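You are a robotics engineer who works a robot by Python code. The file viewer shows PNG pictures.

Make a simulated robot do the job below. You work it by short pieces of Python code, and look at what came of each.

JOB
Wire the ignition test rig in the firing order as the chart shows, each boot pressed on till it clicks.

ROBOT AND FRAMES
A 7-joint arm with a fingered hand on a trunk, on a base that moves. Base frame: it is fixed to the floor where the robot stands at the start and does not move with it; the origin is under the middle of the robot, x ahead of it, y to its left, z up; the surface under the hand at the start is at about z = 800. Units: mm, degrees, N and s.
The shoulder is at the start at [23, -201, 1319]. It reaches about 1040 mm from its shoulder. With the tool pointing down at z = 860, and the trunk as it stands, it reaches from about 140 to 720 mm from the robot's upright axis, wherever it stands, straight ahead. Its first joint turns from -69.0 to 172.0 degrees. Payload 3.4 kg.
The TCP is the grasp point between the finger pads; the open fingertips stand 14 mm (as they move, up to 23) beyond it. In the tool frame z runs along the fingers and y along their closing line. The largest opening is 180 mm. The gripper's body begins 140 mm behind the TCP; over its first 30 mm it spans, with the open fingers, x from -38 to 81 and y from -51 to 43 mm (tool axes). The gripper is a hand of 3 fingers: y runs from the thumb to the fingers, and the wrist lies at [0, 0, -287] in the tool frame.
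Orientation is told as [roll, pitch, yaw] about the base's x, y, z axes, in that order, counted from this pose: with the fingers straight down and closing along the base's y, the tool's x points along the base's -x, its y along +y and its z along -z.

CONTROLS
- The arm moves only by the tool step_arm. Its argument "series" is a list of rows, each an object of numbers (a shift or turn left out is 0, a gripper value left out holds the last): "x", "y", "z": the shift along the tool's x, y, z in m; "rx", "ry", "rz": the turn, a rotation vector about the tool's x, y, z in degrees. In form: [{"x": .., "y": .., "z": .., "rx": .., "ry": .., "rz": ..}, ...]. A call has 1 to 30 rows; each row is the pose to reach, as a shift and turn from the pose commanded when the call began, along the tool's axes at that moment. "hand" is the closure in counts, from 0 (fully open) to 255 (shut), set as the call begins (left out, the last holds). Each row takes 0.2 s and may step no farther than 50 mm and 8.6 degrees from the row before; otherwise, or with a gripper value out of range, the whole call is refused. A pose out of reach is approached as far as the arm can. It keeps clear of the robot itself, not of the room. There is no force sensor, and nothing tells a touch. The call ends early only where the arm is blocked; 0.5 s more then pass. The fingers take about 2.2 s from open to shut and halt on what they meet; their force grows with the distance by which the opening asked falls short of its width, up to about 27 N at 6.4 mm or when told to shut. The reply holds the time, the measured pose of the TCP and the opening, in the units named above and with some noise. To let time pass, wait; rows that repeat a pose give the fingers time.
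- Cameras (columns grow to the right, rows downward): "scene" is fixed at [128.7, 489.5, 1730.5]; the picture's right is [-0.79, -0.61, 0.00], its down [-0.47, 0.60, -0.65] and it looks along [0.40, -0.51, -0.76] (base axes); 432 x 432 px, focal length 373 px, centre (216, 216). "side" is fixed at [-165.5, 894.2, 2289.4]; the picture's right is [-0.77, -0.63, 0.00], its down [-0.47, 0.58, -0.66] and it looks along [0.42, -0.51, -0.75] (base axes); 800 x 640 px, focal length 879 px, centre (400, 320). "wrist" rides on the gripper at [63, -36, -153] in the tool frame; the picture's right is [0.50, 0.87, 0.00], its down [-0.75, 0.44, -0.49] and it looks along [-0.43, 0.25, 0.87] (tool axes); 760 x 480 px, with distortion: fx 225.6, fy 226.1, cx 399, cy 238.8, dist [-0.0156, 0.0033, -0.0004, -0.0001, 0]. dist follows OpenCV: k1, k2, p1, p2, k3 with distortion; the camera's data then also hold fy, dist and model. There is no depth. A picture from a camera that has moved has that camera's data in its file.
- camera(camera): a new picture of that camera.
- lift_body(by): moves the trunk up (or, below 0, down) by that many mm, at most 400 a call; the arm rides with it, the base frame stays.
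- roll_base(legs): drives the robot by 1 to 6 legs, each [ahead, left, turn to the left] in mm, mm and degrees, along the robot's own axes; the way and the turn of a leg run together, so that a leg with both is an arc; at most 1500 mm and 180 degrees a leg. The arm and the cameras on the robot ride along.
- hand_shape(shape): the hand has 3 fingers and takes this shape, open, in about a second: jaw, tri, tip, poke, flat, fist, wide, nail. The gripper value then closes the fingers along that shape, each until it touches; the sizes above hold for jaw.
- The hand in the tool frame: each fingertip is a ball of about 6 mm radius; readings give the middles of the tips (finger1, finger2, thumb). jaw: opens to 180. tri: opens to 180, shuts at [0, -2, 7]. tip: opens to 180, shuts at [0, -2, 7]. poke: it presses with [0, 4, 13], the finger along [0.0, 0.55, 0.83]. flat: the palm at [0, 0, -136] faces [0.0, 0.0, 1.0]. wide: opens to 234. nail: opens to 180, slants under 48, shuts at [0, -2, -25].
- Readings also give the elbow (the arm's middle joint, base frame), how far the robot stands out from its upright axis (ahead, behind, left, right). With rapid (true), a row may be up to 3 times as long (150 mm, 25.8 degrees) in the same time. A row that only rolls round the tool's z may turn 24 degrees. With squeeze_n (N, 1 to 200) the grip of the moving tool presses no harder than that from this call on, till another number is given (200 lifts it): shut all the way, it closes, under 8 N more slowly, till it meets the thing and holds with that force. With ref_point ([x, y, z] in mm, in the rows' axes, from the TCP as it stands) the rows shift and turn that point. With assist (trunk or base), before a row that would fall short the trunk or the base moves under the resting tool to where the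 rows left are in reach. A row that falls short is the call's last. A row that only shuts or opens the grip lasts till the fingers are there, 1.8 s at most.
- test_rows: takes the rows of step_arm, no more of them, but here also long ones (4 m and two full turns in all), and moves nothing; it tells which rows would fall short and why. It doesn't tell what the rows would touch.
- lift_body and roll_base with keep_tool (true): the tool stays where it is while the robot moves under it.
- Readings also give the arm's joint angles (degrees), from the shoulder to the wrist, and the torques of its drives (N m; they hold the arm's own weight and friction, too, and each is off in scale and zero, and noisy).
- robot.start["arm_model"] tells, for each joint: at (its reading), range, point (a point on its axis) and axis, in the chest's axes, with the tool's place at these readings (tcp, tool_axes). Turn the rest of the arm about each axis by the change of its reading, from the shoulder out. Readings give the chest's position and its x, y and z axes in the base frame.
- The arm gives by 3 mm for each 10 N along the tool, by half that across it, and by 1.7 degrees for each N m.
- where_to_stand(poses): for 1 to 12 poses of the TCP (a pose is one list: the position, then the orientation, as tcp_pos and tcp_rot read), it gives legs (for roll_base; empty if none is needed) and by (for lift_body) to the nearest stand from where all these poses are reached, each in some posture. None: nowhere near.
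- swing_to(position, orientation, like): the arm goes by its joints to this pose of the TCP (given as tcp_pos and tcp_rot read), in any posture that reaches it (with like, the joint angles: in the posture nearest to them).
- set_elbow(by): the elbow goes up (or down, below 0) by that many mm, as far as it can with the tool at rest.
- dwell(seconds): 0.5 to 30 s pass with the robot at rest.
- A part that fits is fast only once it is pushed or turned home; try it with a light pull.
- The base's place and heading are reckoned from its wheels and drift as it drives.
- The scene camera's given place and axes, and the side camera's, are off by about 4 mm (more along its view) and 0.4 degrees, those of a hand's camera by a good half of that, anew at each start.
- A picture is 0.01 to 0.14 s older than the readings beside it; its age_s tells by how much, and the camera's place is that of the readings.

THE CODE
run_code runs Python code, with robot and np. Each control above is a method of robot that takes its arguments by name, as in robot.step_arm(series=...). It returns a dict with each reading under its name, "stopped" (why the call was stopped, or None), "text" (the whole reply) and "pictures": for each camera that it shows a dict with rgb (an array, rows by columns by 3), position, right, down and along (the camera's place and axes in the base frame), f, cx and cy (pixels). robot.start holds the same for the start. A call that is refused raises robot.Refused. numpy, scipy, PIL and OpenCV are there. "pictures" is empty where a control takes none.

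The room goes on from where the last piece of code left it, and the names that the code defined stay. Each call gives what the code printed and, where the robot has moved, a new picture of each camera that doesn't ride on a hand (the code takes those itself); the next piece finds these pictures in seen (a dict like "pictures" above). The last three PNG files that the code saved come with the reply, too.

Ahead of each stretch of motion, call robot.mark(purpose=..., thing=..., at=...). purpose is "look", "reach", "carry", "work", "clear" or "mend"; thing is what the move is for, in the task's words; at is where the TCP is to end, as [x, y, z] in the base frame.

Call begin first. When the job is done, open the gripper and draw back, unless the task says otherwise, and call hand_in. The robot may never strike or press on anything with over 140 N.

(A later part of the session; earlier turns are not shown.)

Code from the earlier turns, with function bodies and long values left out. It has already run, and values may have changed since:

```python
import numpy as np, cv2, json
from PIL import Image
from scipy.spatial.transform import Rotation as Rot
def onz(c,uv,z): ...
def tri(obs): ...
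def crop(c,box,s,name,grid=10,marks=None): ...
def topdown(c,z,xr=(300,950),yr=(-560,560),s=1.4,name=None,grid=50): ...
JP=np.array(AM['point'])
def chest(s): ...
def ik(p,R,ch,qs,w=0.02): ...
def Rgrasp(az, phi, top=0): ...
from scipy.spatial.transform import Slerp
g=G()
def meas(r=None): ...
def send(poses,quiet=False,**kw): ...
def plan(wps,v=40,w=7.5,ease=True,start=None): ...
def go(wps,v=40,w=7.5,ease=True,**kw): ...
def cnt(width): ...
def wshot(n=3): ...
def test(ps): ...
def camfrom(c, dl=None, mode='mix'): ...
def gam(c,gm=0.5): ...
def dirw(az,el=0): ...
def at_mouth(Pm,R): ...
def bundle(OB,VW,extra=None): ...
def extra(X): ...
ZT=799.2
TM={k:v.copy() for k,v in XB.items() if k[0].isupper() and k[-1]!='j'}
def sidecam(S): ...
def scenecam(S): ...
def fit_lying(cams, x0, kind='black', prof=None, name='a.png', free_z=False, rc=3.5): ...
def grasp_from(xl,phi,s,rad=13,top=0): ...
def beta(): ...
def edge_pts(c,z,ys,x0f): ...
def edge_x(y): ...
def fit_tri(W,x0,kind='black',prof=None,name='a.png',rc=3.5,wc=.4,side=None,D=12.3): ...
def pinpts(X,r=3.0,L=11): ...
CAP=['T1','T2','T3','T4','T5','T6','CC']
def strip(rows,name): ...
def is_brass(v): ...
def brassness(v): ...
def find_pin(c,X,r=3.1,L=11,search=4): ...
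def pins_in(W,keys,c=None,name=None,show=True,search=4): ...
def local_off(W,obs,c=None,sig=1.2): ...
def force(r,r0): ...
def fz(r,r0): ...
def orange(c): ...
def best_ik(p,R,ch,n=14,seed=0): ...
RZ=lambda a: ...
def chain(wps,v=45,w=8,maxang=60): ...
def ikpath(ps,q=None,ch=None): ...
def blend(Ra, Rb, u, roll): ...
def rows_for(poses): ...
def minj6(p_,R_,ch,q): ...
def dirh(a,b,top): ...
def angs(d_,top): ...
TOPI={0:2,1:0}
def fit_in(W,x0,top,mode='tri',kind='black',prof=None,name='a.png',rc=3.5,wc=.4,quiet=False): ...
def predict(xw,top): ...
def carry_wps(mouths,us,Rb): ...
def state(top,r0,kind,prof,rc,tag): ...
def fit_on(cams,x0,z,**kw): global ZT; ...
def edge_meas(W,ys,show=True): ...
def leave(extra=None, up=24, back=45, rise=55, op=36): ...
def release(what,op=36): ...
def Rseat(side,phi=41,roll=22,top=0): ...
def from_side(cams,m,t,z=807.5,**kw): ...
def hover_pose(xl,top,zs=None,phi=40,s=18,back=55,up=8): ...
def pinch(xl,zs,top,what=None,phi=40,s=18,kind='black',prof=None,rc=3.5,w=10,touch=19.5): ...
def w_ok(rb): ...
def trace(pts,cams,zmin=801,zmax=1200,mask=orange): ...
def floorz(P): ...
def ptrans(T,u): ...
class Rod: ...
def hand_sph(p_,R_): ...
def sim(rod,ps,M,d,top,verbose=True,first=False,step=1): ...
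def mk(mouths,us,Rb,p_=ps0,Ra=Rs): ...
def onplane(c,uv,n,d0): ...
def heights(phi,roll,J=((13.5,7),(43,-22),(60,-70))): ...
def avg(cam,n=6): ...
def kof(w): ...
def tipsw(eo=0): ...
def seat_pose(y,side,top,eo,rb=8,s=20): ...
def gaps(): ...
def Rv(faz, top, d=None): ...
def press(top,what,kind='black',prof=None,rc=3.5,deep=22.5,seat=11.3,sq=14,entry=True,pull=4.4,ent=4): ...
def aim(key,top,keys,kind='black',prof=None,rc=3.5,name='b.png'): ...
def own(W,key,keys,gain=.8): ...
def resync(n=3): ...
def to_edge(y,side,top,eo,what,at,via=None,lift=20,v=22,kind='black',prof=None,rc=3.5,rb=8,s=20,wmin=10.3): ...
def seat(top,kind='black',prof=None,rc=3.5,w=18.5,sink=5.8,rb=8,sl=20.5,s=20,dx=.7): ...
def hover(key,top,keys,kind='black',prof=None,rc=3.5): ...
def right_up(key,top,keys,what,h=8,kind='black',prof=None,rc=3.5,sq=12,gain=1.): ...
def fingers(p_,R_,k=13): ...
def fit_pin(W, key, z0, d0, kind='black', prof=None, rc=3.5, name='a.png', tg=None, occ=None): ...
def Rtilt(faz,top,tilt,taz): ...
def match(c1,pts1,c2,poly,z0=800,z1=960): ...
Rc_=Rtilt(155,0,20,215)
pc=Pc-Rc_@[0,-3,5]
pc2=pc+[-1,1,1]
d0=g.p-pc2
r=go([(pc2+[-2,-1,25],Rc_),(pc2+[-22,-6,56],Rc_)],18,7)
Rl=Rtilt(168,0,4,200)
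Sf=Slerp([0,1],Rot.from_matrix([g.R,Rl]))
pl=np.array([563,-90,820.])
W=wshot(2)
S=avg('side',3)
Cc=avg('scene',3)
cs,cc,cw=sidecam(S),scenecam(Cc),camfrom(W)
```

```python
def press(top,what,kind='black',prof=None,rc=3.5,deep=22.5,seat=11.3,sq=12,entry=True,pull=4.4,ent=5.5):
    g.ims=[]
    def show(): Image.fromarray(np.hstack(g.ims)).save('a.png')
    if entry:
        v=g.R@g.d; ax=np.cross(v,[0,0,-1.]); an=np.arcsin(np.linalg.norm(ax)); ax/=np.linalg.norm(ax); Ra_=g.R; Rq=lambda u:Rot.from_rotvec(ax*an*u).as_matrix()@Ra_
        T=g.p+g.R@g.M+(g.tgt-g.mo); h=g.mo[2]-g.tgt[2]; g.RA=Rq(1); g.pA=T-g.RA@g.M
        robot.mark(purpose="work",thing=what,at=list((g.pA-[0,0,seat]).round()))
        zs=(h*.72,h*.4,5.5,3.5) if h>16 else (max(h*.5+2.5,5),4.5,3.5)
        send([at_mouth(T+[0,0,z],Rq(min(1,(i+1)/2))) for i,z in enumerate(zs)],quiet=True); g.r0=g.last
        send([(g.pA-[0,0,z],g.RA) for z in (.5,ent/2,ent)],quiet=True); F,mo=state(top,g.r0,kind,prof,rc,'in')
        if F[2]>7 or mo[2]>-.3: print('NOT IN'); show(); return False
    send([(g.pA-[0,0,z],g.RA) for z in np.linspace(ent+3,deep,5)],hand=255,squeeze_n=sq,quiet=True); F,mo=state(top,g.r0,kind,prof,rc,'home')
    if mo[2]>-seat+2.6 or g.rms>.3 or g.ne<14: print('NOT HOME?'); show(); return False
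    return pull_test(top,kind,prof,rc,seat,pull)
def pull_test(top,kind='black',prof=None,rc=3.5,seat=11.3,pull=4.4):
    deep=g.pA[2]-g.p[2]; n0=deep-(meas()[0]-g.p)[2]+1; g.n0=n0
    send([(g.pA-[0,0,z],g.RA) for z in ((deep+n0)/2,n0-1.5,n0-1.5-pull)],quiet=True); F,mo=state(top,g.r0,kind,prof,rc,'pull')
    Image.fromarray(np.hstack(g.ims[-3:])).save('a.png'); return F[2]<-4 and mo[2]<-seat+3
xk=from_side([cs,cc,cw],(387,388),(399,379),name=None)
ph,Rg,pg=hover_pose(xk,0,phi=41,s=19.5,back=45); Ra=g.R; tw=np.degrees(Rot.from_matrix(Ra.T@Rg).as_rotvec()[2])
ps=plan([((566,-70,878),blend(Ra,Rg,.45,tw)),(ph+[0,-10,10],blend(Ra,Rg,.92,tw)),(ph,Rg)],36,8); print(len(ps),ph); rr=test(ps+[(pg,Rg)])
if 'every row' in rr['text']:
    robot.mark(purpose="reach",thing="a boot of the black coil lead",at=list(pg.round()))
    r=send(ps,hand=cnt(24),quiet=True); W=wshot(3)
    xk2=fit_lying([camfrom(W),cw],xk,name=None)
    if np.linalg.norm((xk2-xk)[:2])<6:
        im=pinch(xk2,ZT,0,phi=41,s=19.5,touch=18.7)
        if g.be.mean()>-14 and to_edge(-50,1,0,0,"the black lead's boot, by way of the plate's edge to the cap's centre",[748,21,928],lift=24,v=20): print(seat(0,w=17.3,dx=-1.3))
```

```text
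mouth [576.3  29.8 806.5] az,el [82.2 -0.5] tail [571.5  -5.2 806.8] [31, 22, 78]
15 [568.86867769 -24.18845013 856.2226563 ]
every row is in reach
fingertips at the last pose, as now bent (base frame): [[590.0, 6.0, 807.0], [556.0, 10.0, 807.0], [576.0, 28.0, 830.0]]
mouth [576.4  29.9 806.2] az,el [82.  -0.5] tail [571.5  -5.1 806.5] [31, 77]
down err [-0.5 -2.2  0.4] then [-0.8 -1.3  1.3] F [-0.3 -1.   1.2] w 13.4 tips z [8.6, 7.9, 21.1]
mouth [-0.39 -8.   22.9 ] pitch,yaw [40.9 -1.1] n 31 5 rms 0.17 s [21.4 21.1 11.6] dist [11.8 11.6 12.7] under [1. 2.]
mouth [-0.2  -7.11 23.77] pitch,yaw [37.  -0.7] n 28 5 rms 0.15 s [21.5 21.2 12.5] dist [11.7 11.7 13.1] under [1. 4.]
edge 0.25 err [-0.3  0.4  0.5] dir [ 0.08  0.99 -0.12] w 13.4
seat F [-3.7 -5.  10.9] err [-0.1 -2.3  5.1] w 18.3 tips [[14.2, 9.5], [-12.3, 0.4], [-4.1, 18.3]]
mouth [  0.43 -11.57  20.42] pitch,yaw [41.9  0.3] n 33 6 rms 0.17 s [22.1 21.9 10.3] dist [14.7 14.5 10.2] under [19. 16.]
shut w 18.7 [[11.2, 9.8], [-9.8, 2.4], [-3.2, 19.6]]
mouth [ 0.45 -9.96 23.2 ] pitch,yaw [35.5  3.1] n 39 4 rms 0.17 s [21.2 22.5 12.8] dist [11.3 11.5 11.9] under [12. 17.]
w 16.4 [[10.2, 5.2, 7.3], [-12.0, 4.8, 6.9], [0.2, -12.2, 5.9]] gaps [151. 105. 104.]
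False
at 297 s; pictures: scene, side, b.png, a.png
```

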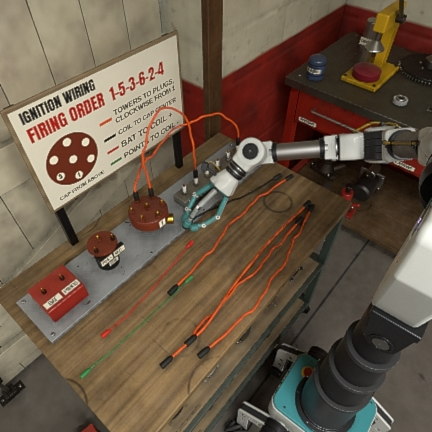

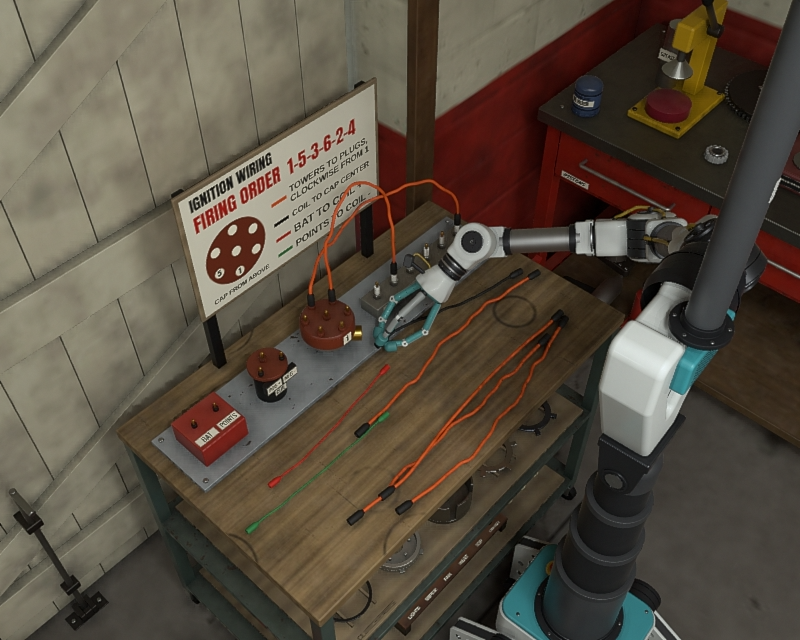

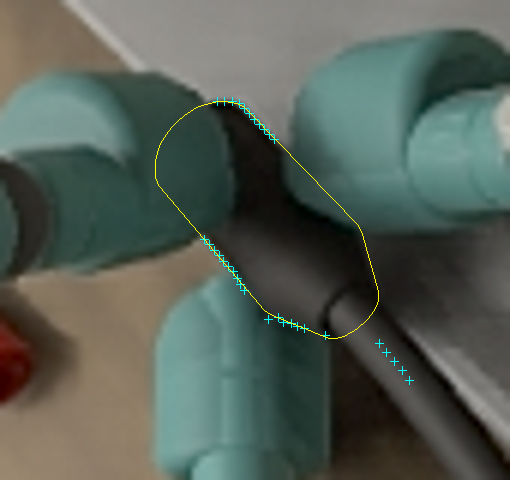

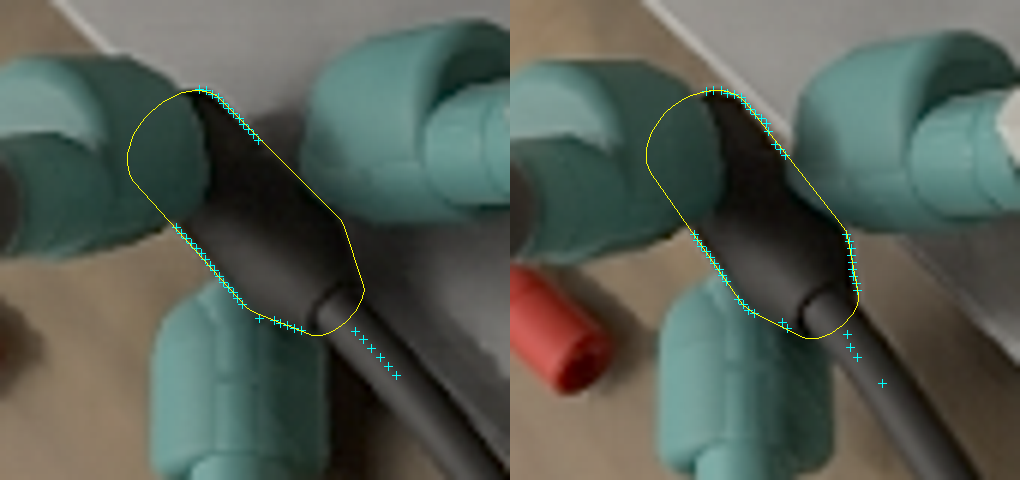

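```python
PHI,ROLL=41.5,22
uu=Rot.from_rotvec(dirw(87)*np.radians(-ROLL)).as_matrix()@np.array([0,0,1.])
def seat(top,kind='black',prof=None,rc=3.5,w=16.5,sink=5.8,rb=8,sl=19.5,s=20,dx=1.5,over=4.5,sq=8):
    Pa,Rs,eo=g.Pa+[dx,0,0],g.Rs,g.eo
    m=dirw(87)*np.sign(Rs[1,2]); mid=RZ(120*top)@np.array([0,kof(w)/2,7.]); pf=Pa+m*(s-sl)-uu*sink-Rs@mid-[0,0,over]
    p1=Pa-Rs@(g.M-g.d*s)+[0,0,s*max(0,-(Rs@g.d)[2])*.5]; lo=[i for i in range(3) if i!=TOPI[top]]; zt=rb-sink*uu[2]
    send([(p1,Rs)],quiet=True); r0=g.last
    send([(p1+(pf-p1)*u,Rs) for u in (.25,.5,.75,.92,1)],hand=cnt(w),quiet=True)
    tw_=tipsw(eo); F=fz(g.last,r0); print('seat F',F.round(1),'err',(meas()[0]-g.p).round(1),'w',g.last['gripper_width'],'tips',tw_.tolist())
    W=wshot(1); im=fit_in(W,predict(np.r_[Pa+m*s,np.degrees(np.arctan2(m[1],m[0])),0],top),top,'pinch',kind,prof,None,rc); g.Ws=W
    ex=float(np.clip((12-F[2])*.5,.5,3))
    send([(pf-[0,0,z*ex],Rs) for z in (.6,1,1)],hand=255,squeeze_n=sq,quiet=True); print('shut w',g.last['gripper_width'],tipsw(eo).tolist(),'F',fz(g.last,r0).round(1))
    send([(pf+uu*z,Rs) for z in (1,4,10,18,26)],quiet=True)
    W=wshot(2); im2=fit_in(W,g.bx+[0,0,1,-9,0],top,'tri',kind,prof,None,rc); gp=gaps(); print('w',g.last['gripper_width'],g.last['fingertips'],'gaps',gp); Image.fromarray(np.hstack([im,im2])).save('a.png'); return gp.max()<146
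robot.mark(purpose="mend",thing="the shallow hold on the black lead's boot",at=[657,-50,820])
pr,Rs=seat_pose(-50,1,0,g.eo+1.5,s=20); g.Rs=Rs
send([(pr+uu*11,Rs),(pr+[0,0,4],Rs)],quiet=True)
print(seat(0))
```

```text
seat F [-2.2 -4.6  7.5] err [-0.1 -2.5  6.2] w 18.1 tips [[13.8, 11.7], [-8.9, 3.4], [-1.3, 20.5]]
mouth [  1.32 -10.19  21.49] pitch,yaw [38.   4.4] n 32 6 rms 0.12 s [18.9 21.7 10.8] dist [12.1 12.1 12.4] under [ 4. 11.]
shut w 19.7 [[13.8, 11.6], [-8.3, 2.8], [-0.8, 20.1]] F [-3.1 -4.9  9.7]
mouth [ 1.12 -8.17 22.28] pitch,yaw [31.8  4.2] n 36 5 rms 0.19 s [18.9 19.6 12.9] dist [11.5 11.4 11.5] under [4. 4.]
w 16.5 [[11.0, 4.0, 6.7], [-11.7, 1.3, 6.1], [-0.2, -11.2, 5.3]] gaps [172.  86. 103.]
False
at 304 s; pictures: scene, side, a.png
```

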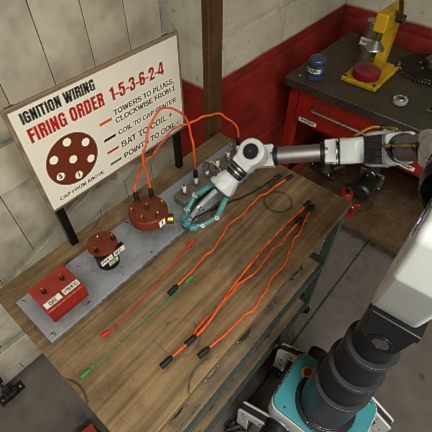

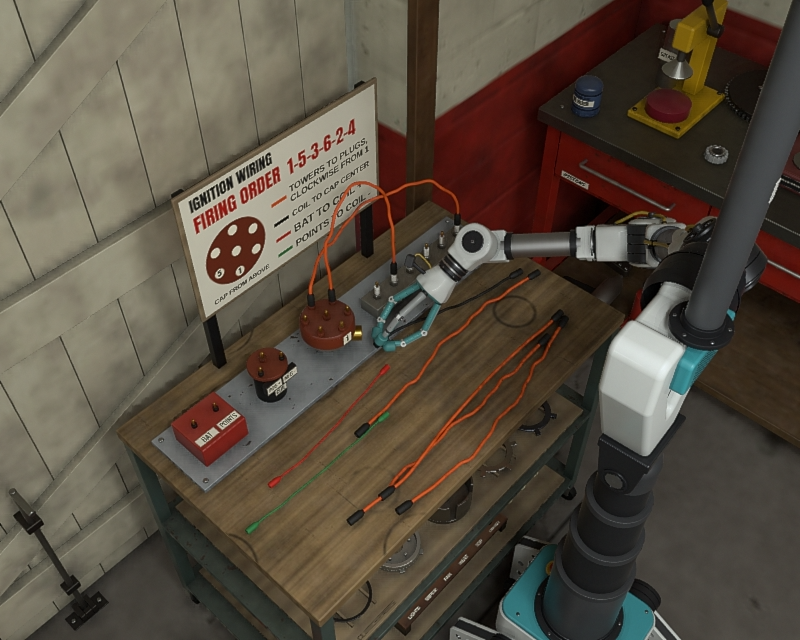

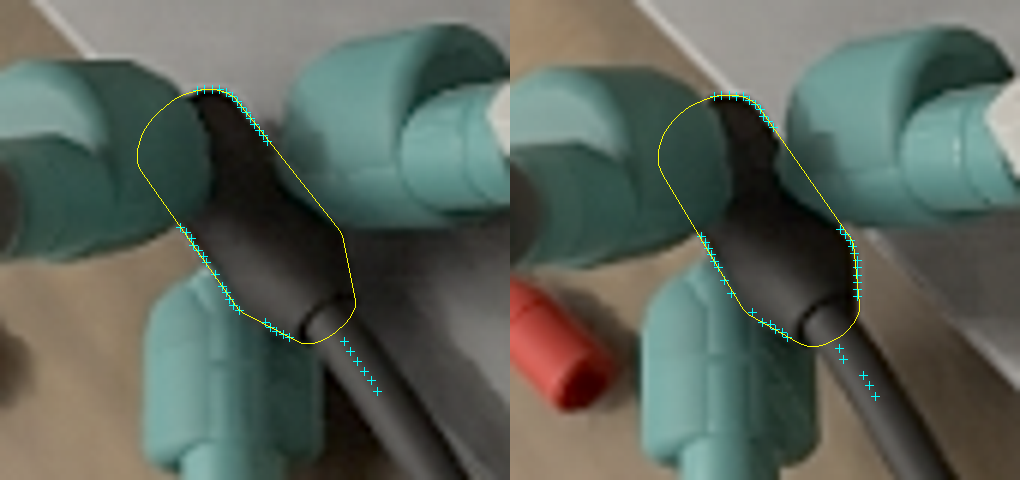

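```python
def Rspun(side,top,phi=41,psi=27,daz=0):
    R_=Rgrasp((87 if side>0 else -93)+daz,phi,top); tf=RZ(120*top)@np.array([0,-1.,0])
    a,b=R_@RZ(psi),R_@RZ(-psi); return a if (a@tf)[0]<(b@tf)[0] else b
def seat(top,kind='black',prof=None,rc=3.5,w=19,rb=8,sf=16.5,s=20,dx=.8,over=1.5,sq=8,phi=41,psi=27,cx=-1.6):
    Pa,Rs,eo=g.Pa+[dx,0,0],g.Rs,g.eo; side=np.sign(Rs[1,2]); m=dirw(87)*side; Rp=Rspun(side,top,phi,psi)
    cf=Pa+m*(s-sf)+[cx,0,-over]; p1=Pa-Rs@(g.M-g.d*s)+[0,0,s*max(0,-(Rs@g.d)[2])*.4]; c1=p1+Rs[:,2]*7; Sf=Slerp([0,1],Rot.from_matrix([Rs,Rp]))
    send([(p1,Rs)],quiet=True); r0=g.last
    send([(c1+(cf-c1)*a-Sf(u).as_matrix()[:,2]*7,Sf(u).as_matrix()) for a,u in ((.15,0),(.4,.1),(.65,.4),(.85,.72),(1,1),(1,1))],hand=cnt(w),quiet=True); pf=g.p.copy()
    print('seat F',fz(g.last,r0).round(1),'err',(meas()[0]-g.p).round(1),'w',g.last['gripper_width'],'tips',tipsw(eo).tolist())
    W=wshot(1); im=fit_in(W,predict(np.r_[Pa+m*s,np.degrees(np.arctan2(m[1],m[0])),0],top),top,'tri',kind,prof,None,rc); g.Ws=W
    send([(pf,Rp)]*2+[(pf+[0,0,1],Rp)],hand=255,squeeze_n=sq,quiet=True); print('shut w',g.last['gripper_width'],tipsw(eo).tolist())
    send([(pf+[-.25*z,0,z],Rp) for z in (3,8,16,25)],quiet=True)
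    W=wshot(2); x0=g.bx.copy(); x0[3:]*=.8; im2=fit_in(W,x0+[0,0,1,0,0],top,'tri',kind,prof,None,rc); gp=gaps(); print('w',g.last['gripper_width'],g.last['fingertips'],'gaps',gp); Image.fromarray(np.hstack([im,im2])).save('a.png'); return gp.max()<148
pr,Rs=seat_pose(-50,1,0,g.eo+.8,s=20); g.Rs=Rs
send([(pr+uu*11,Rs),(pr+[0,0,4],Rs)],quiet=True); W=wshot(1); im=fit_in(W,g.bx,0,'pinch',name=None)
print(seat(0))
```

```text
mouth [ 0.57 -7.12 23.89] pitch,yaw [31.3  3.1] n 21 5 rms 0.14 s [20.4 21.4 14.6] dist [11.8 11.7 12.5] under [-4.  3.]
seat F [-1.7 -2.   3.1] err [-1.4 -0.6  1.9] w 20.3 tips [[11.0, 9.8], [-11.8, 3.2], [-7.1, 18.4]]
mouth [ 7.43 -9.16 19.88] pitch,yaw [36.2 21.9] n 30 4 rms 0.24 s [15.6 25.6 12.7] dist [11.9 11.7 11.2] under [-9. 35.]
shut w 18.5 [[11.5, 9.3], [-9.9, 3.8], [-6.6, 17.9]]
mouth [ 7.31 -7.8  20.67] pitch,yaw [29.1 19.6] n 49 6 rms 0.21 s [15.4 23.7 13.8] dist [11.4 11.3 11.4] under [-9. 42.]
w 18.1 [[12.1, 4.8, 7.0], [-11.1, 3.2, 5.5], [0.2, -11.6, 4.7]] gaps [146.  88. 126.]
True
at 312 s; pictures: scene, side, a.png
```

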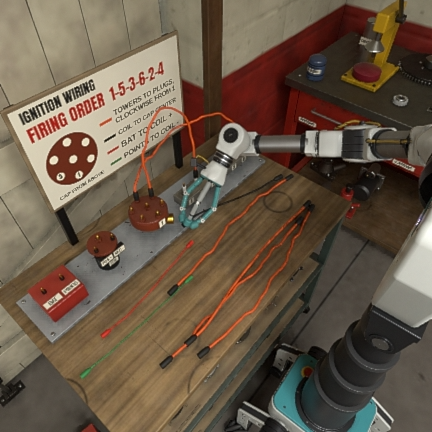

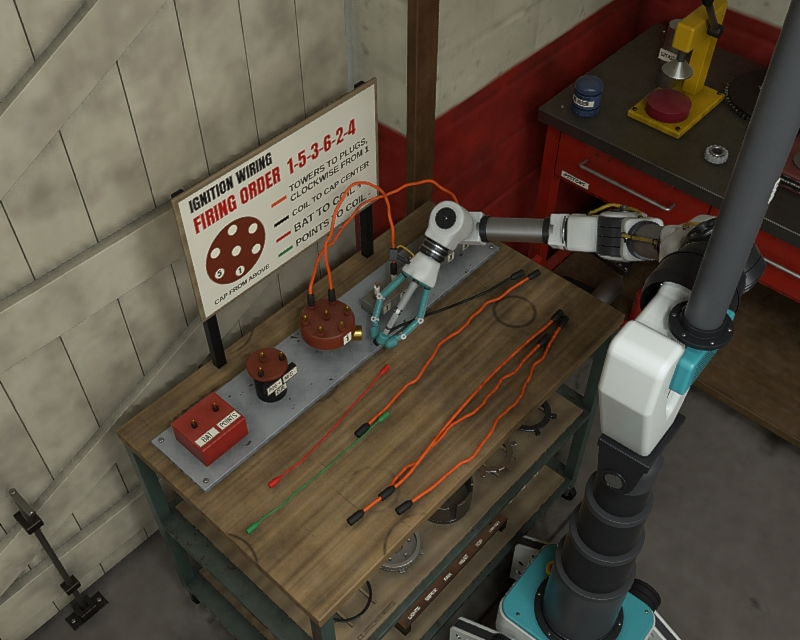

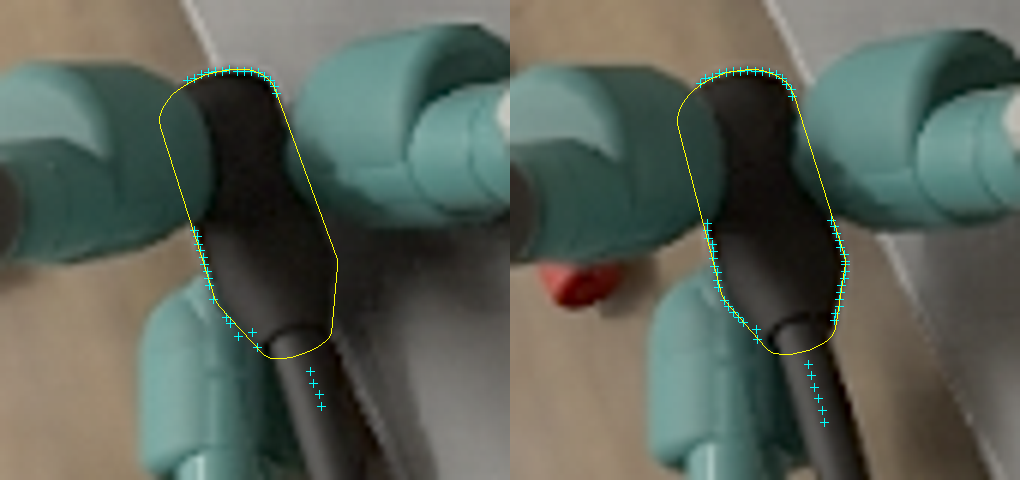

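```python
def right_up(key,top,keys,what,h=8,kind='black',prof=None,rc=3.5,gain=1.):
    v=g.R@g.d; ax=np.cross(v,[0,0,-1.]); an=np.arcsin(np.linalg.norm(ax))*gain; Rn=Rot.from_rotvec(ax/np.linalg.norm(ax)*an).as_matrix()@g.R
    robot.mark(purpose="work",thing=what,at=list((at_mouth(g.tgt-[0,0,11],Rn)[0]).round()))
    mo=g.p+g.R@g.M; Sf=Slerp([0,1],Rot.from_matrix([g.R,Rn])); n=max(3,int(np.degrees(an)/6)+2); T=mo+(g.tgt-g.mo)+[0,0,h]
    ps=[at_mouth(mo+(T-mo)*np.array([min(1,u*1.4),min(1,u*1.4),u]),Sf(min(1,u*1.2)).as_matrix()) for u in np.arange(1,n+1)/n]
    q,e=ik(ps[-1][0]-[0,0,33],Rn,chest(g.last),np.array(g.last['joint angles']))
    if e>.5 or q[3]<12 or abs(q[6])>168: print('reach?',q.round(),e); return 99
    send(ps,quiet=True); aim(key,top,keys,kind,prof,rc); print('gaps',gaps())
    return np.degrees(np.arccos(-(g.W2['tR']@g.d)[2]))
def plug(key,top,keys,what,kind='black',prof=None,rc=3.5,**kw):
    if not hover(key,top,keys,kind,prof,rc): print('no boot?'); return False
    t=right_up(key,top,keys,what,8,kind,prof,rc)
    if t>6.5 or np.linalg.norm((g.mo-g.tgt)[:2])>3.5 or g.rms>.3: print('aim?',t); return False
    return press(top,what,kind,prof,rc,**kw)
what="black lead's boot onto the cap's centre tower"
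robot.mark(purpose="carry",thing="the black lead's boot to the cap's centre",at=[745,17,968])
Rb=Rv(151,0,dirh(27,19,0)); T_=TM['CC']+[1,-1,0]
wps=carry_wps([(645,-32,885),(648,0,945),(700,36,960),T_+[-6,3,33],T_+[0,0,25]],[.15,.55,.92,1,1],Rb)
ps=plan(wps,34,7); print(len(ps)); rr=robot.test_rows(series=rows_for(ps+[(ps[-1][0]-[0,0,50],Rb)])); print(rr['text'][:60])
if 'every row' in rr['text']:
    r=send(ps,quiet=True); print(plug('CC',0,CAP,what))
```

```text
16
every row is in reach
fingertips at the last pose, as now be
mouth [ 8.1  -7.55 21.82] pitch,yaw [30.6 23.5] n 38 6 rms 0.16 s [16.4 23.8 14.5] dist [11.2 11.3 11.8] under [-15.  39.]
own shift [ 0.27 -0.32  0.  ]
  T1 [1.45 1.39] 0.7 0.48;  T3 [1.89 2.31] 0.98 0.12;  T5 [2.28 2.48] 0.98 0.17;  CC [1.71 1.83] 0.86 -0.1;
off [ 1.12 -1.16  1.15] mouth-target [-0.05 -0.41 22.72] axis [-0.002  0.095 -0.995] gaps [156.  85. 119.] w 16.7
reach? [  75.  -21.  -61.   15. -162.   95. -113.] 9.232495028158255
aim? 99
False
at 317 s; pictures: scene, side, h.png
```

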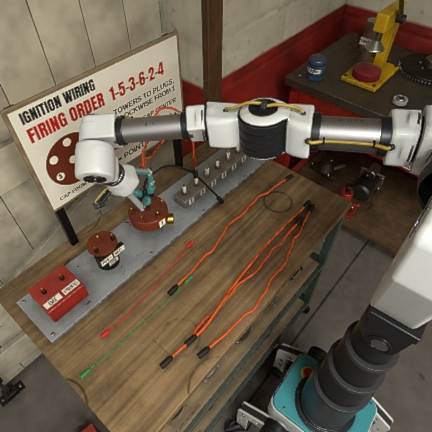

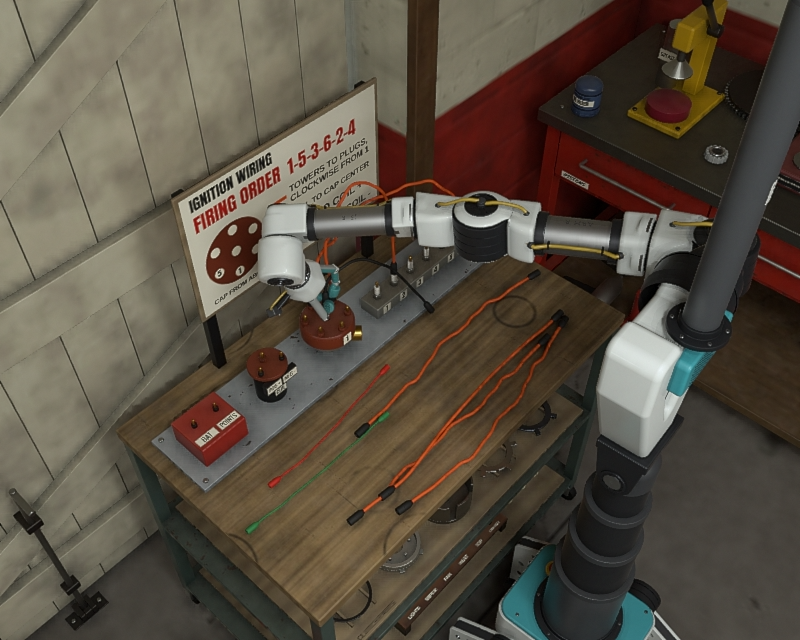

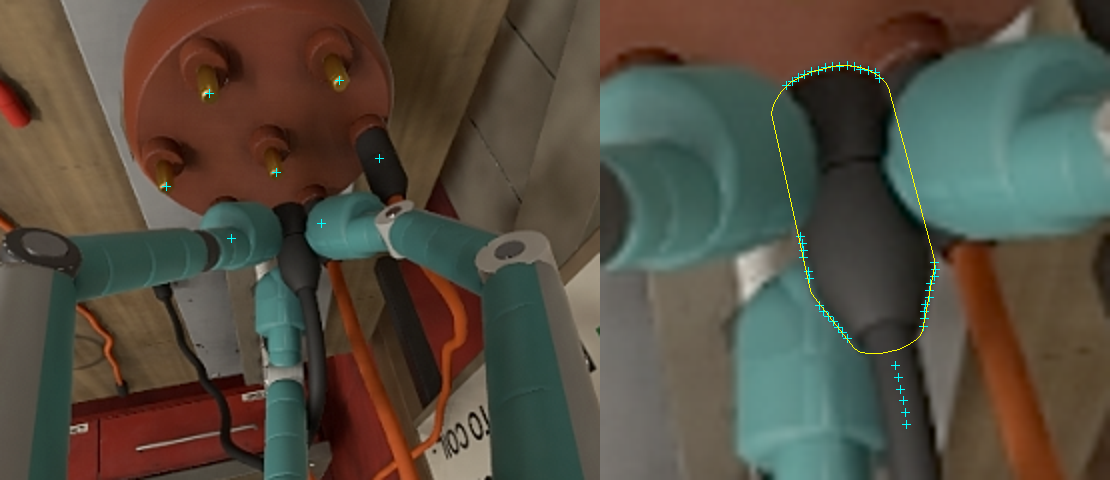

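```python
def clear_pins(p_,R_,keys):
    best=(99,None)
    for n,a in (('f1',30),('f2',150),('th',270)):
        J=np.array([p_+R_@(dirw(a)*rr_+[0,0,z]) for rr_,z in ((21,4),(41,-22),(57,-70))]); t=np.linspace(0,1,8)[:,None]; Pp=np.vstack([J[0]+(J[1]-J[0])*t,J[1]+(J[2]-J[1])*t]); rad=np.r_[np.linspace(12,8,8),np.full(8,8)]
        for k in keys:
            top_=TM[k][2]+(32 if k in g.done else 0); rk=8 if k in g.done else 3
            dd=np.hypot(np.linalg.norm(Pp[:,:2]-TM[k][:2],axis=1),np.maximum(Pp[:,2]-top_,0))-rad-rk
            if dd.min()<best[0]: best=(round(float(dd.min()),1),n,k)
    return best
def right_up(key,top,keys,what,h=8,kind='black',prof=None,rc=3.5,gain=1.):
    v=g.R@g.d; ax=np.cross(v,[0,0,-1.]); an=np.arcsin(np.linalg.norm(ax))*gain; R1=Rot.from_rotvec(ax/np.linalg.norm(ax)*an).as_matrix()@g.R
    mo=g.p+g.R@g.M; T=mo+(g.tgt-g.mo)+[0,0,h]
    for sp in (0,4,-4,8,-8,12,-12,16,-16,22,-22,None):
        if sp is None: print('no reach'); return 99
        Rn=RZ(sp)@R1; pe=at_mouth(T-[0,0,h+24],Rn)[0]; wr=pe-Rn[:,2]*287; ch=chest(g.last)
        if np.linalg.norm(wr-(ch[0]+ch[1]@JP[1]))>742: continue
        q,e=ik(pe,Rn,ch,np.array(g.last['joint angles'])); cl=clear_pins(pe+[0,0,12],Rn,[k for k in keys if k!=key])
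        if e<.5 and q[3]>12 and abs(q[6])<168 and cl[0]>0: break
    print('spin',sp,'clear',cl)
    robot.mark(purpose="work",thing=what,at=list((at_mouth(g.tgt-[0,0,11],Rn)[0]).round()))
    Sf=Slerp([0,1],Rot.from_matrix([g.R,Rn])); n=max(3,int(np.degrees(Rot.from_matrix(Rn@g.R.T).magnitude())/6)+2)
    ps=[at_mouth(mo+(T-mo)*np.array([min(1,u*1.4),min(1,u*1.4),u]),Sf(min(1,u*1.2)).as_matrix()) for u in np.arange(1,n+1)/n]
    send(ps,quiet=True); aim(key,top,keys,kind,prof,rc); print('gaps',gaps())
    return np.degrees(np.arccos(-(g.W2['tR']@g.d)[2]))
W=wshot(1); fit_in(W,g.bx,0,'tri',name=None); g.mo=(W['tp']+W['cp'])/2+W['tR']@g.M
t=right_up('CC',0,CAP,what); print(t)
if t<6.5 and np.linalg.norm((g.mo-g.tgt)[:2])<3.5 and g.rms<.3:
    v=g.R@g.d; g.d=g.R.T@np.array([v[0]*.5+1e-4,min(v[1],0)*.5,v[2]]); g.d/=np.linalg.norm(g.d)
    print(press(0,what)); print(g.last['fingertips'])
```

```text
mouth [ 8.09 -7.55 21.81] pitch,yaw [30.6 23.4] n 39 6 rms 0.15 s [16.4 23.8 14.5] dist [11.2 11.3 11.8] under [-15.  39.]
spin 8 clear (8.9, 'f1', 'T3')
mouth [ 7.58 -7.32 22.09] pitch,yaw [30.3 22. ] n 33 6 rms 0.18 s [16.6 23.4 14.4] dist [11.2 11.4 12. ] under [-15.  36.]
  T1 [1.17 0.64] 0.76 0.35;  T3 [1.6  1.78] 1.0 -0.13;  T5 [1.91 1.78] 0.96 0.15;  CC [-0.86 -1.75] 0.72 -0.28;
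tgt off [ 0.98 -0.88  0.36] mouth-target [0.16 0.   9.44] axis [-0.014 -0.025 -1.   ]
gaps [159.  84. 117.]
1.6150630145769083
in err [-1.1  0.7  1. ] F [-1.1  0.3  3.7] mouth [-0.4 -0.5 -5.4] M [ 7.3 -7.1 22.9] [31. 21.] w 16.2 rms 0.14 26
home err [-2.5  1.3  7. ] F [-2.6  2.4 15.7] mouth [ -1.4   1.2 -11.9] M [ 6.6 -5.  18.8] [38. 29.] w 16.7 rms 0.28 33
pull err [-0.6  0.4 -1.2] F [-2.2  0.2 -5.1] mouth [ -0.5   1.7 -10.5] M [ 8.  -7.2 19.7] [36. 27.] w 16.0 rms 0.2 34
True
[[6.6, 9.9, 6.7], [-10.6, -2.1, 5.7], [-0.1, -8.9, 3.5]]
at 323 s; pictures: scene, side, b.png, a.png
```

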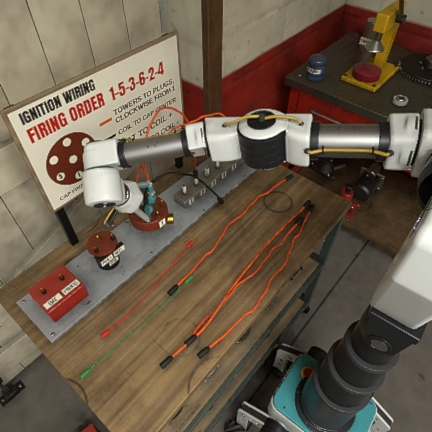

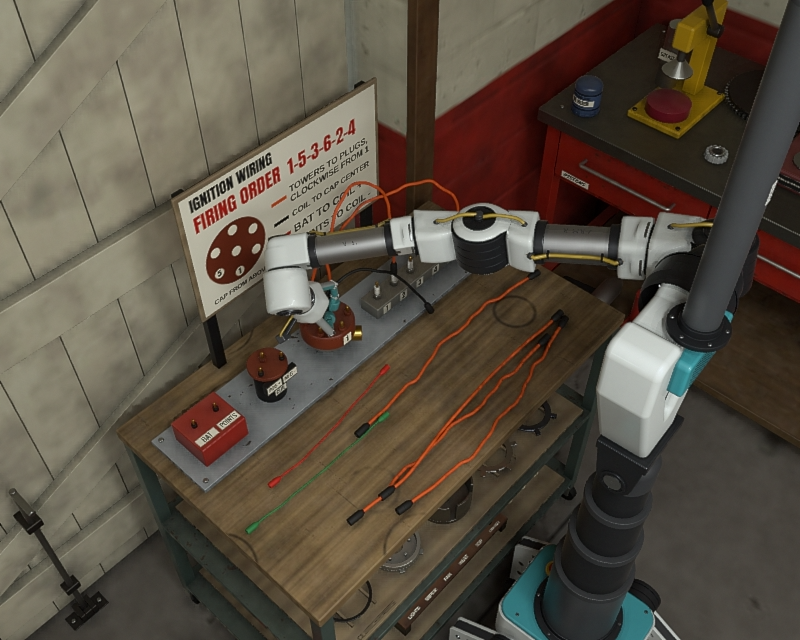

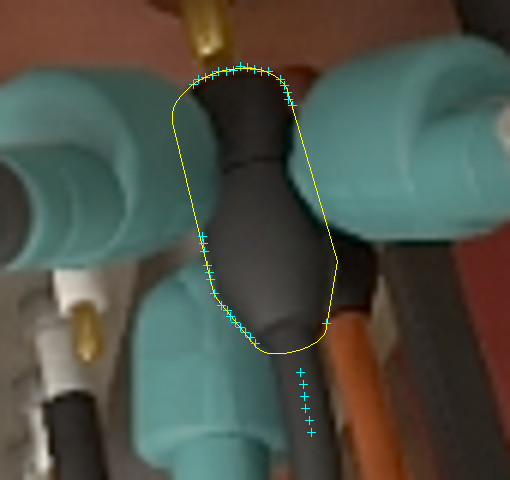

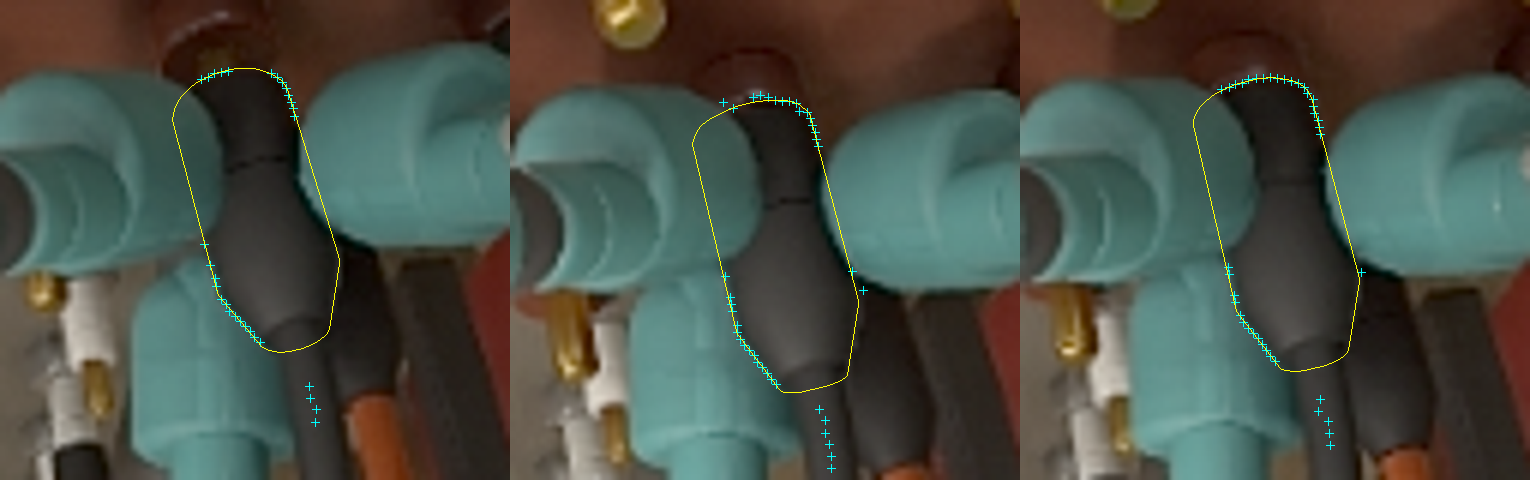

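```python
g.done+=['CC']
def off_boot(what,az,end,Rend=None,up=18,op=34,tw=None):
    R_=g.RA; p_=g.pA-[0,0,getattr(g,'n0',11)-.5]; h=dirw(az); robot.mark(purpose="clear",thing=what,at=list(np.round(end)))
    send([(p_,R_),(p_,R_)],hand=cnt(op),squeeze_n=8,quiet=True); Rend=R_ if Rend is None else Rend
    tw=np.degrees(Rot.from_matrix(R_.T@Rend).as_rotvec()[2]) if tw is None else tw
    return go([(p_+h*8+[0,0,up],R_),(p_+h*42+[0,0,up+26],blend(R_,Rend,.12,tw)),(np.array(end,float),Rend)],32,8)
Rn=Rtilt(120,0,15,130)
off_boot("black lead's boot on the cap's centre",145,(640,30,1010),Rn)
W=wshot(2); S=avg('side',4); Cc=avg('scene',4); cs,cc,cw=sidecam(S),scenecam(Cc),camfrom(W); Image.fromarray(W['rgb']).resize((1520,960),Image.BICUBIC).save('w.png'); crop(S,(300,230,480,350),5,'s.png',grid=10)
```

```text
t 327.2 pos [ 640.8   31.1 1009.6] err [ 0.8  1.1 -0.4] rot [-0.   0.2  0.2] w 34.1 stop None
  q [84.0, 10.6, -82.2, 73.9, -112.1, 100.2, -59.0] tau [29.07, -2.36, 9.27, 2.27, 0.83, -0.17, 0.05] elbow [453.4, -239.0, 1283.1] tips [[19.8, 12.2, 7.2], [-19.8, 12.3, 7.0], [0.0, -22.7, 7.5]] chest [57.5, -1.8, 1321.0]
at 327 s; pictures: scene, side, w.png, s.png
```

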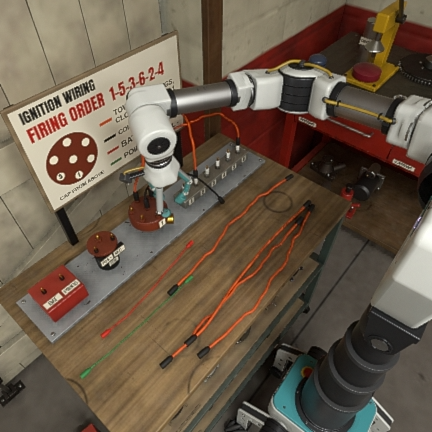

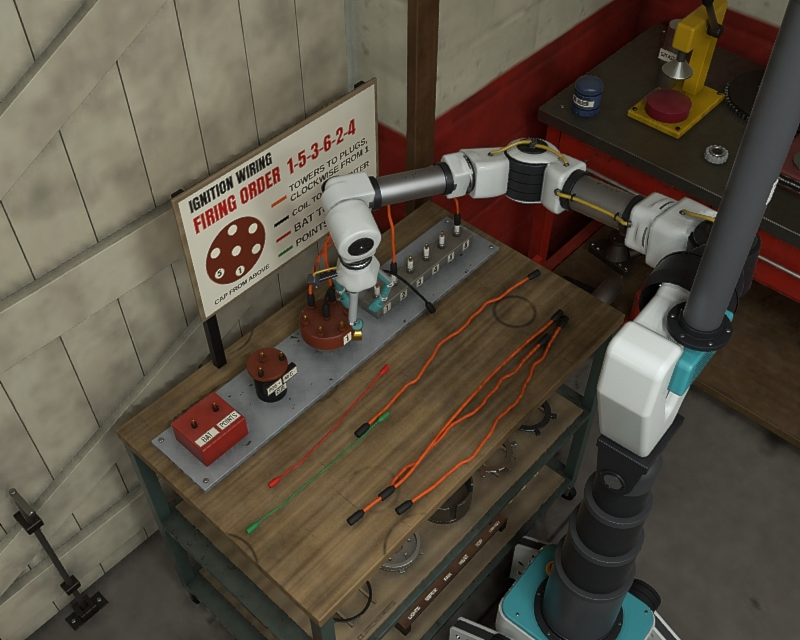

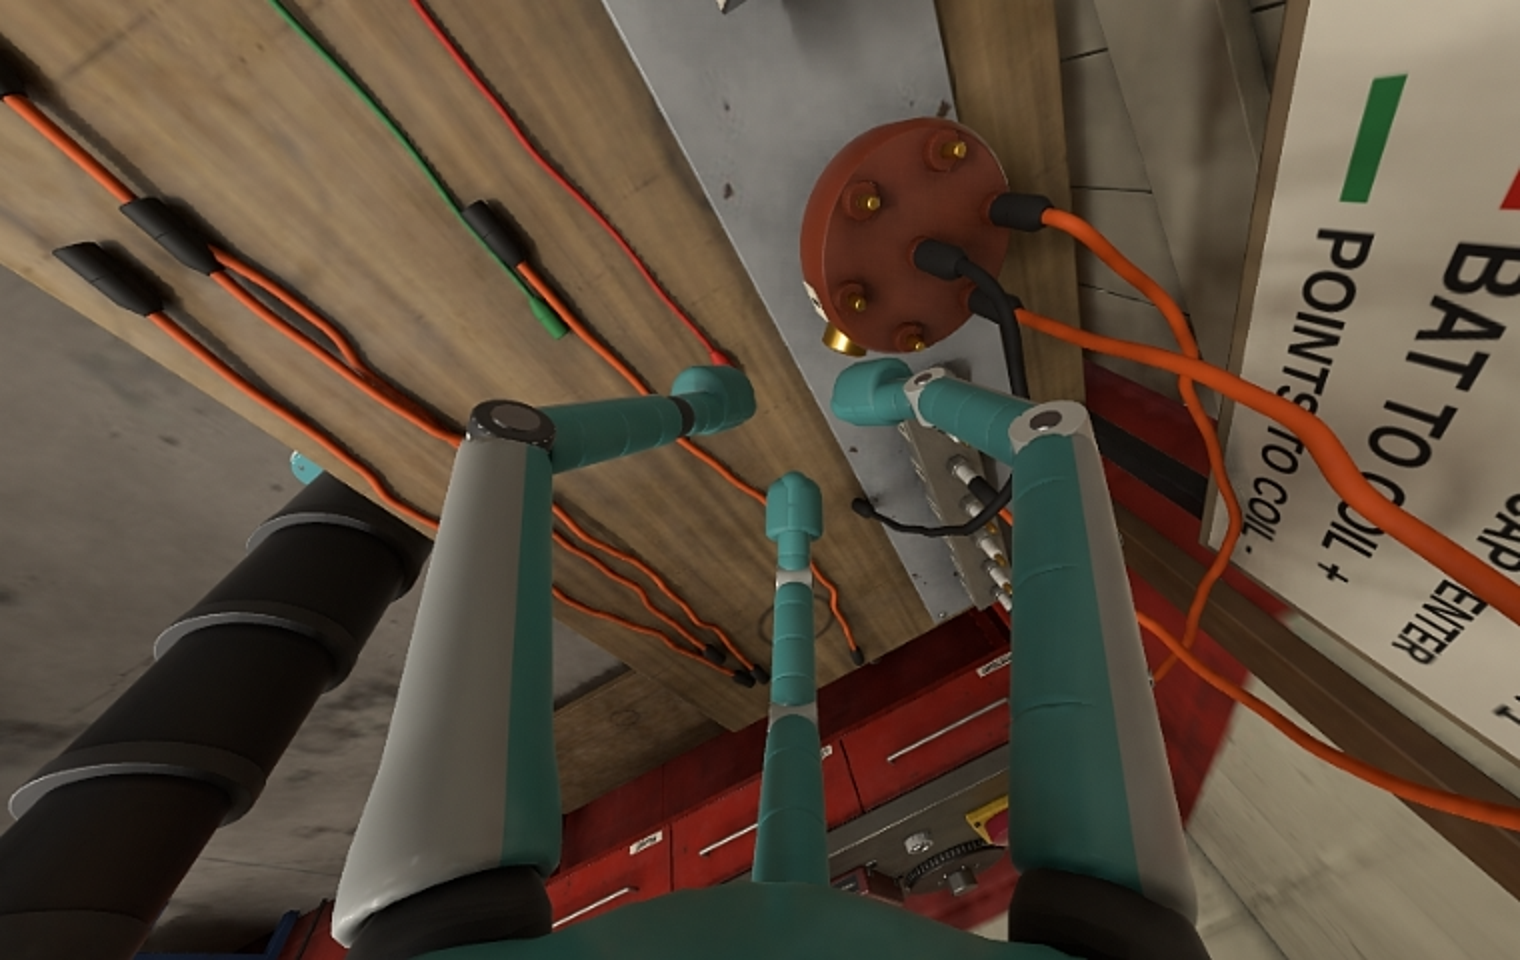

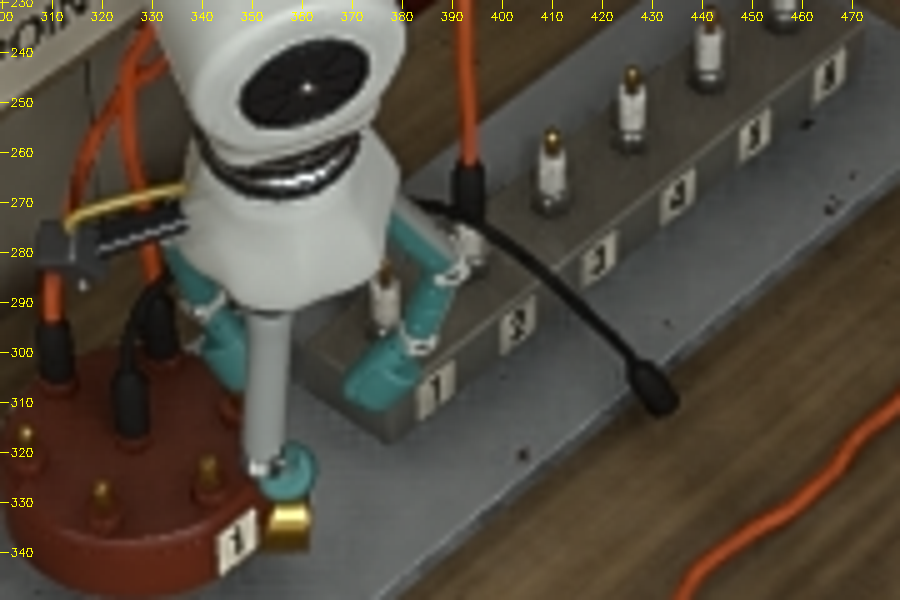

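```python
m_,e=tri([(cs,(432.5,311)),(cw,(429.5,253))]); t_,e2=tri([(cs,(427,302.5)),(cw,(436,258))]); print(m_,e,t_,e2)
v=m_-t_; az=np.degrees(np.arctan2(v[1],v[0])); el=np.degrees(np.arcsin(v[2]/np.linalg.norm(v))); print(az,el,np.linalg.norm(v))
print(match(cs,[(422,297),(414,289),(405,281),(396,275),(386,271)],cw,[(436,258),(445,261),(458,265),(472,266),(484,262),(495,253),(505,240),(510,200)],800,1050).round())
xk=fit_lying([cw,cs,cc],np.r_[m_,az,el],free_z=True); print(edge_x(xk[1]))
```

```text
[ 638.98919443 -213.17679793  800.20561436] [array([ 0.3, -1.3]), array([-1., -1.])] [ 645.4199283  -199.16459028  836.19049287] [array([ 0.2, -1.3]), array([-1.2, -1. ])]
-114.65218636599306 -66.80771617724614 39.148534867112794
[[ 650. -185.  859.    0.]
 [ 660. -168.  891.    0.]
 [ 670. -149.  925.    0.]
 [ 681. -131.  951.    0.]
 [ 691. -110.  972.    0.]]
mouth [ 639.5 -210.9  802.9] az,el [-115.1  -63.8] tail [ 646.2 -196.8  834.6] [25, 24, 16]
651.1267331320499
at 327 s; pictures: a.png
```

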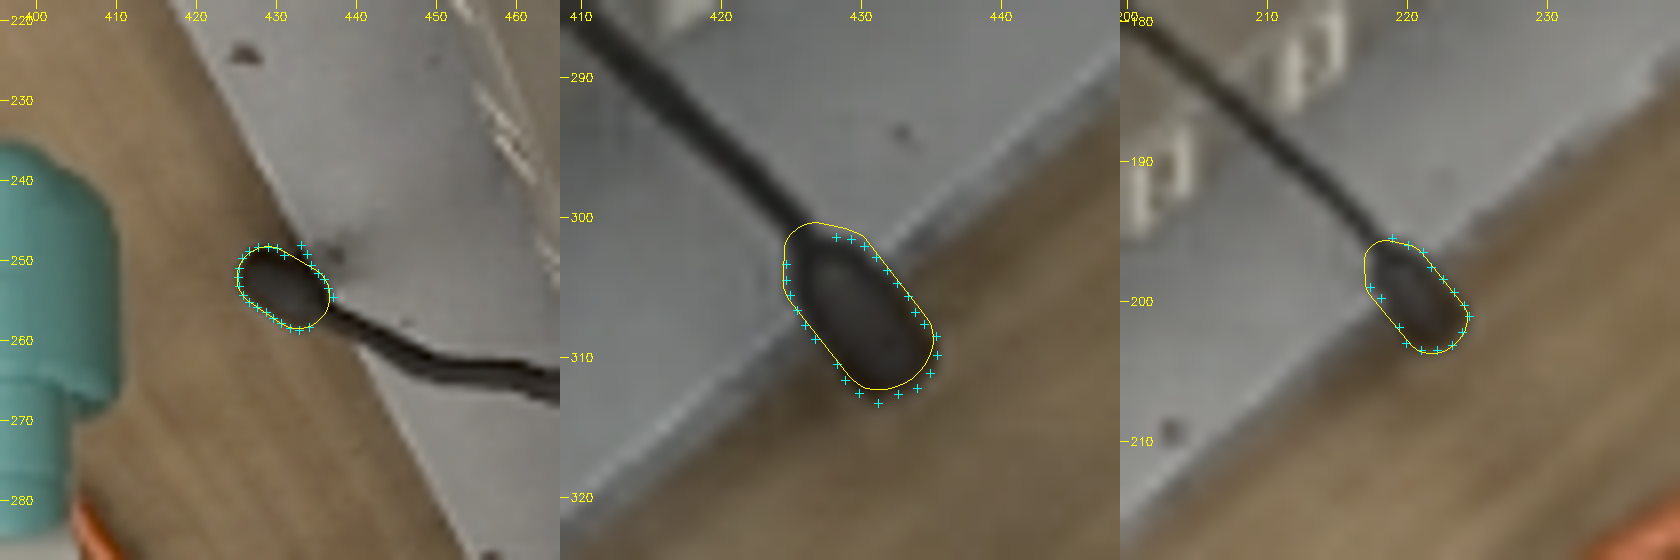

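```python
cv=camfrom(g.Wv)
for uv in ((52,232),(66,224),(30,170),(5,150),(115,228)): print(uv,onz(cv,uv,30).round())
a_=topdown(cv,20,(-300,800),(100,1300),.55,None,grid=200); b_=topdown(cs,20,(-300,800),(100,1300),.55,None,grid=200); c_=topdown(camfrom(W),20,(-300,800),(100,1300),.55,None,grid=200); Image.fromarray(np.hstack([a_,b_,c_])).save('t.png')
ch=chest(g.last); qn=np.array(g.last['joint angles'])
for dy in (300,340):
    c2=(ch[0]+[0,dy,0],ch[1])
    for nm,p_,R_,j7 in (('K pick',[643,-203,827],Rtilt(-115,1,10,65),30),('HT',TM['HT']+[0,0,10],Rtilt(130,1,16,130),120),('BAT',TM['BAT']+[0,0,8],Rtilt(140,0,25,115),-110),('PTS',TM['PTS']+[0,0,8],Rtilt(140,0,25,115),-110),('CN',TM['CN']+[0,0,8],Rtilt(-110,1,25,-110),30)):
        q,e=ik(np.array(p_,float),R_,c2,np.r_[70,25,-80,60,-100,80,j7]); print(dy,nm,q.round(),round(e,1))
```

```text
(52, 232) [-786. 1433.   30.]
(66, 224) [-681. 1364.   30.]
(30, 170) [-426. 1507.   30.]
(5, 150) [-376. 1597.   30.]
(115, 228) [-555. 1127.   30.]
300 K pick [  68.   51.  -83.   48. -103.   77.   -6.] 0.0
300 HT [  80.   17.  -85.   52. -115.   84.  146.] 0.0
300 BAT [  75.  -21.  -50.   12. -162.   84. -110.] 20.3
300 PTS [  78.  -20.  -65.    5. -145.   81. -114.] 0.8
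300 CN [ 67.  37. -68.  60. -90.  71.   6.] 0.0
340 K pick [  68.   50.  -82.   41. -102.   76.  -12.] 0.0
340 HT [  80.   21.  -85.   54. -115.   84.  144.] 0.0
340 BAT [  77.  -20.  -49.    7. -162.   82. -113.] 5.9
340 PTS [  80.   -8.  -92.   24. -119.   84. -106.] 0.0
340 CN [ 66.  40. -67.  59. -88.  72.   2.] 0.0
at 327 s; pictures: t.png
```

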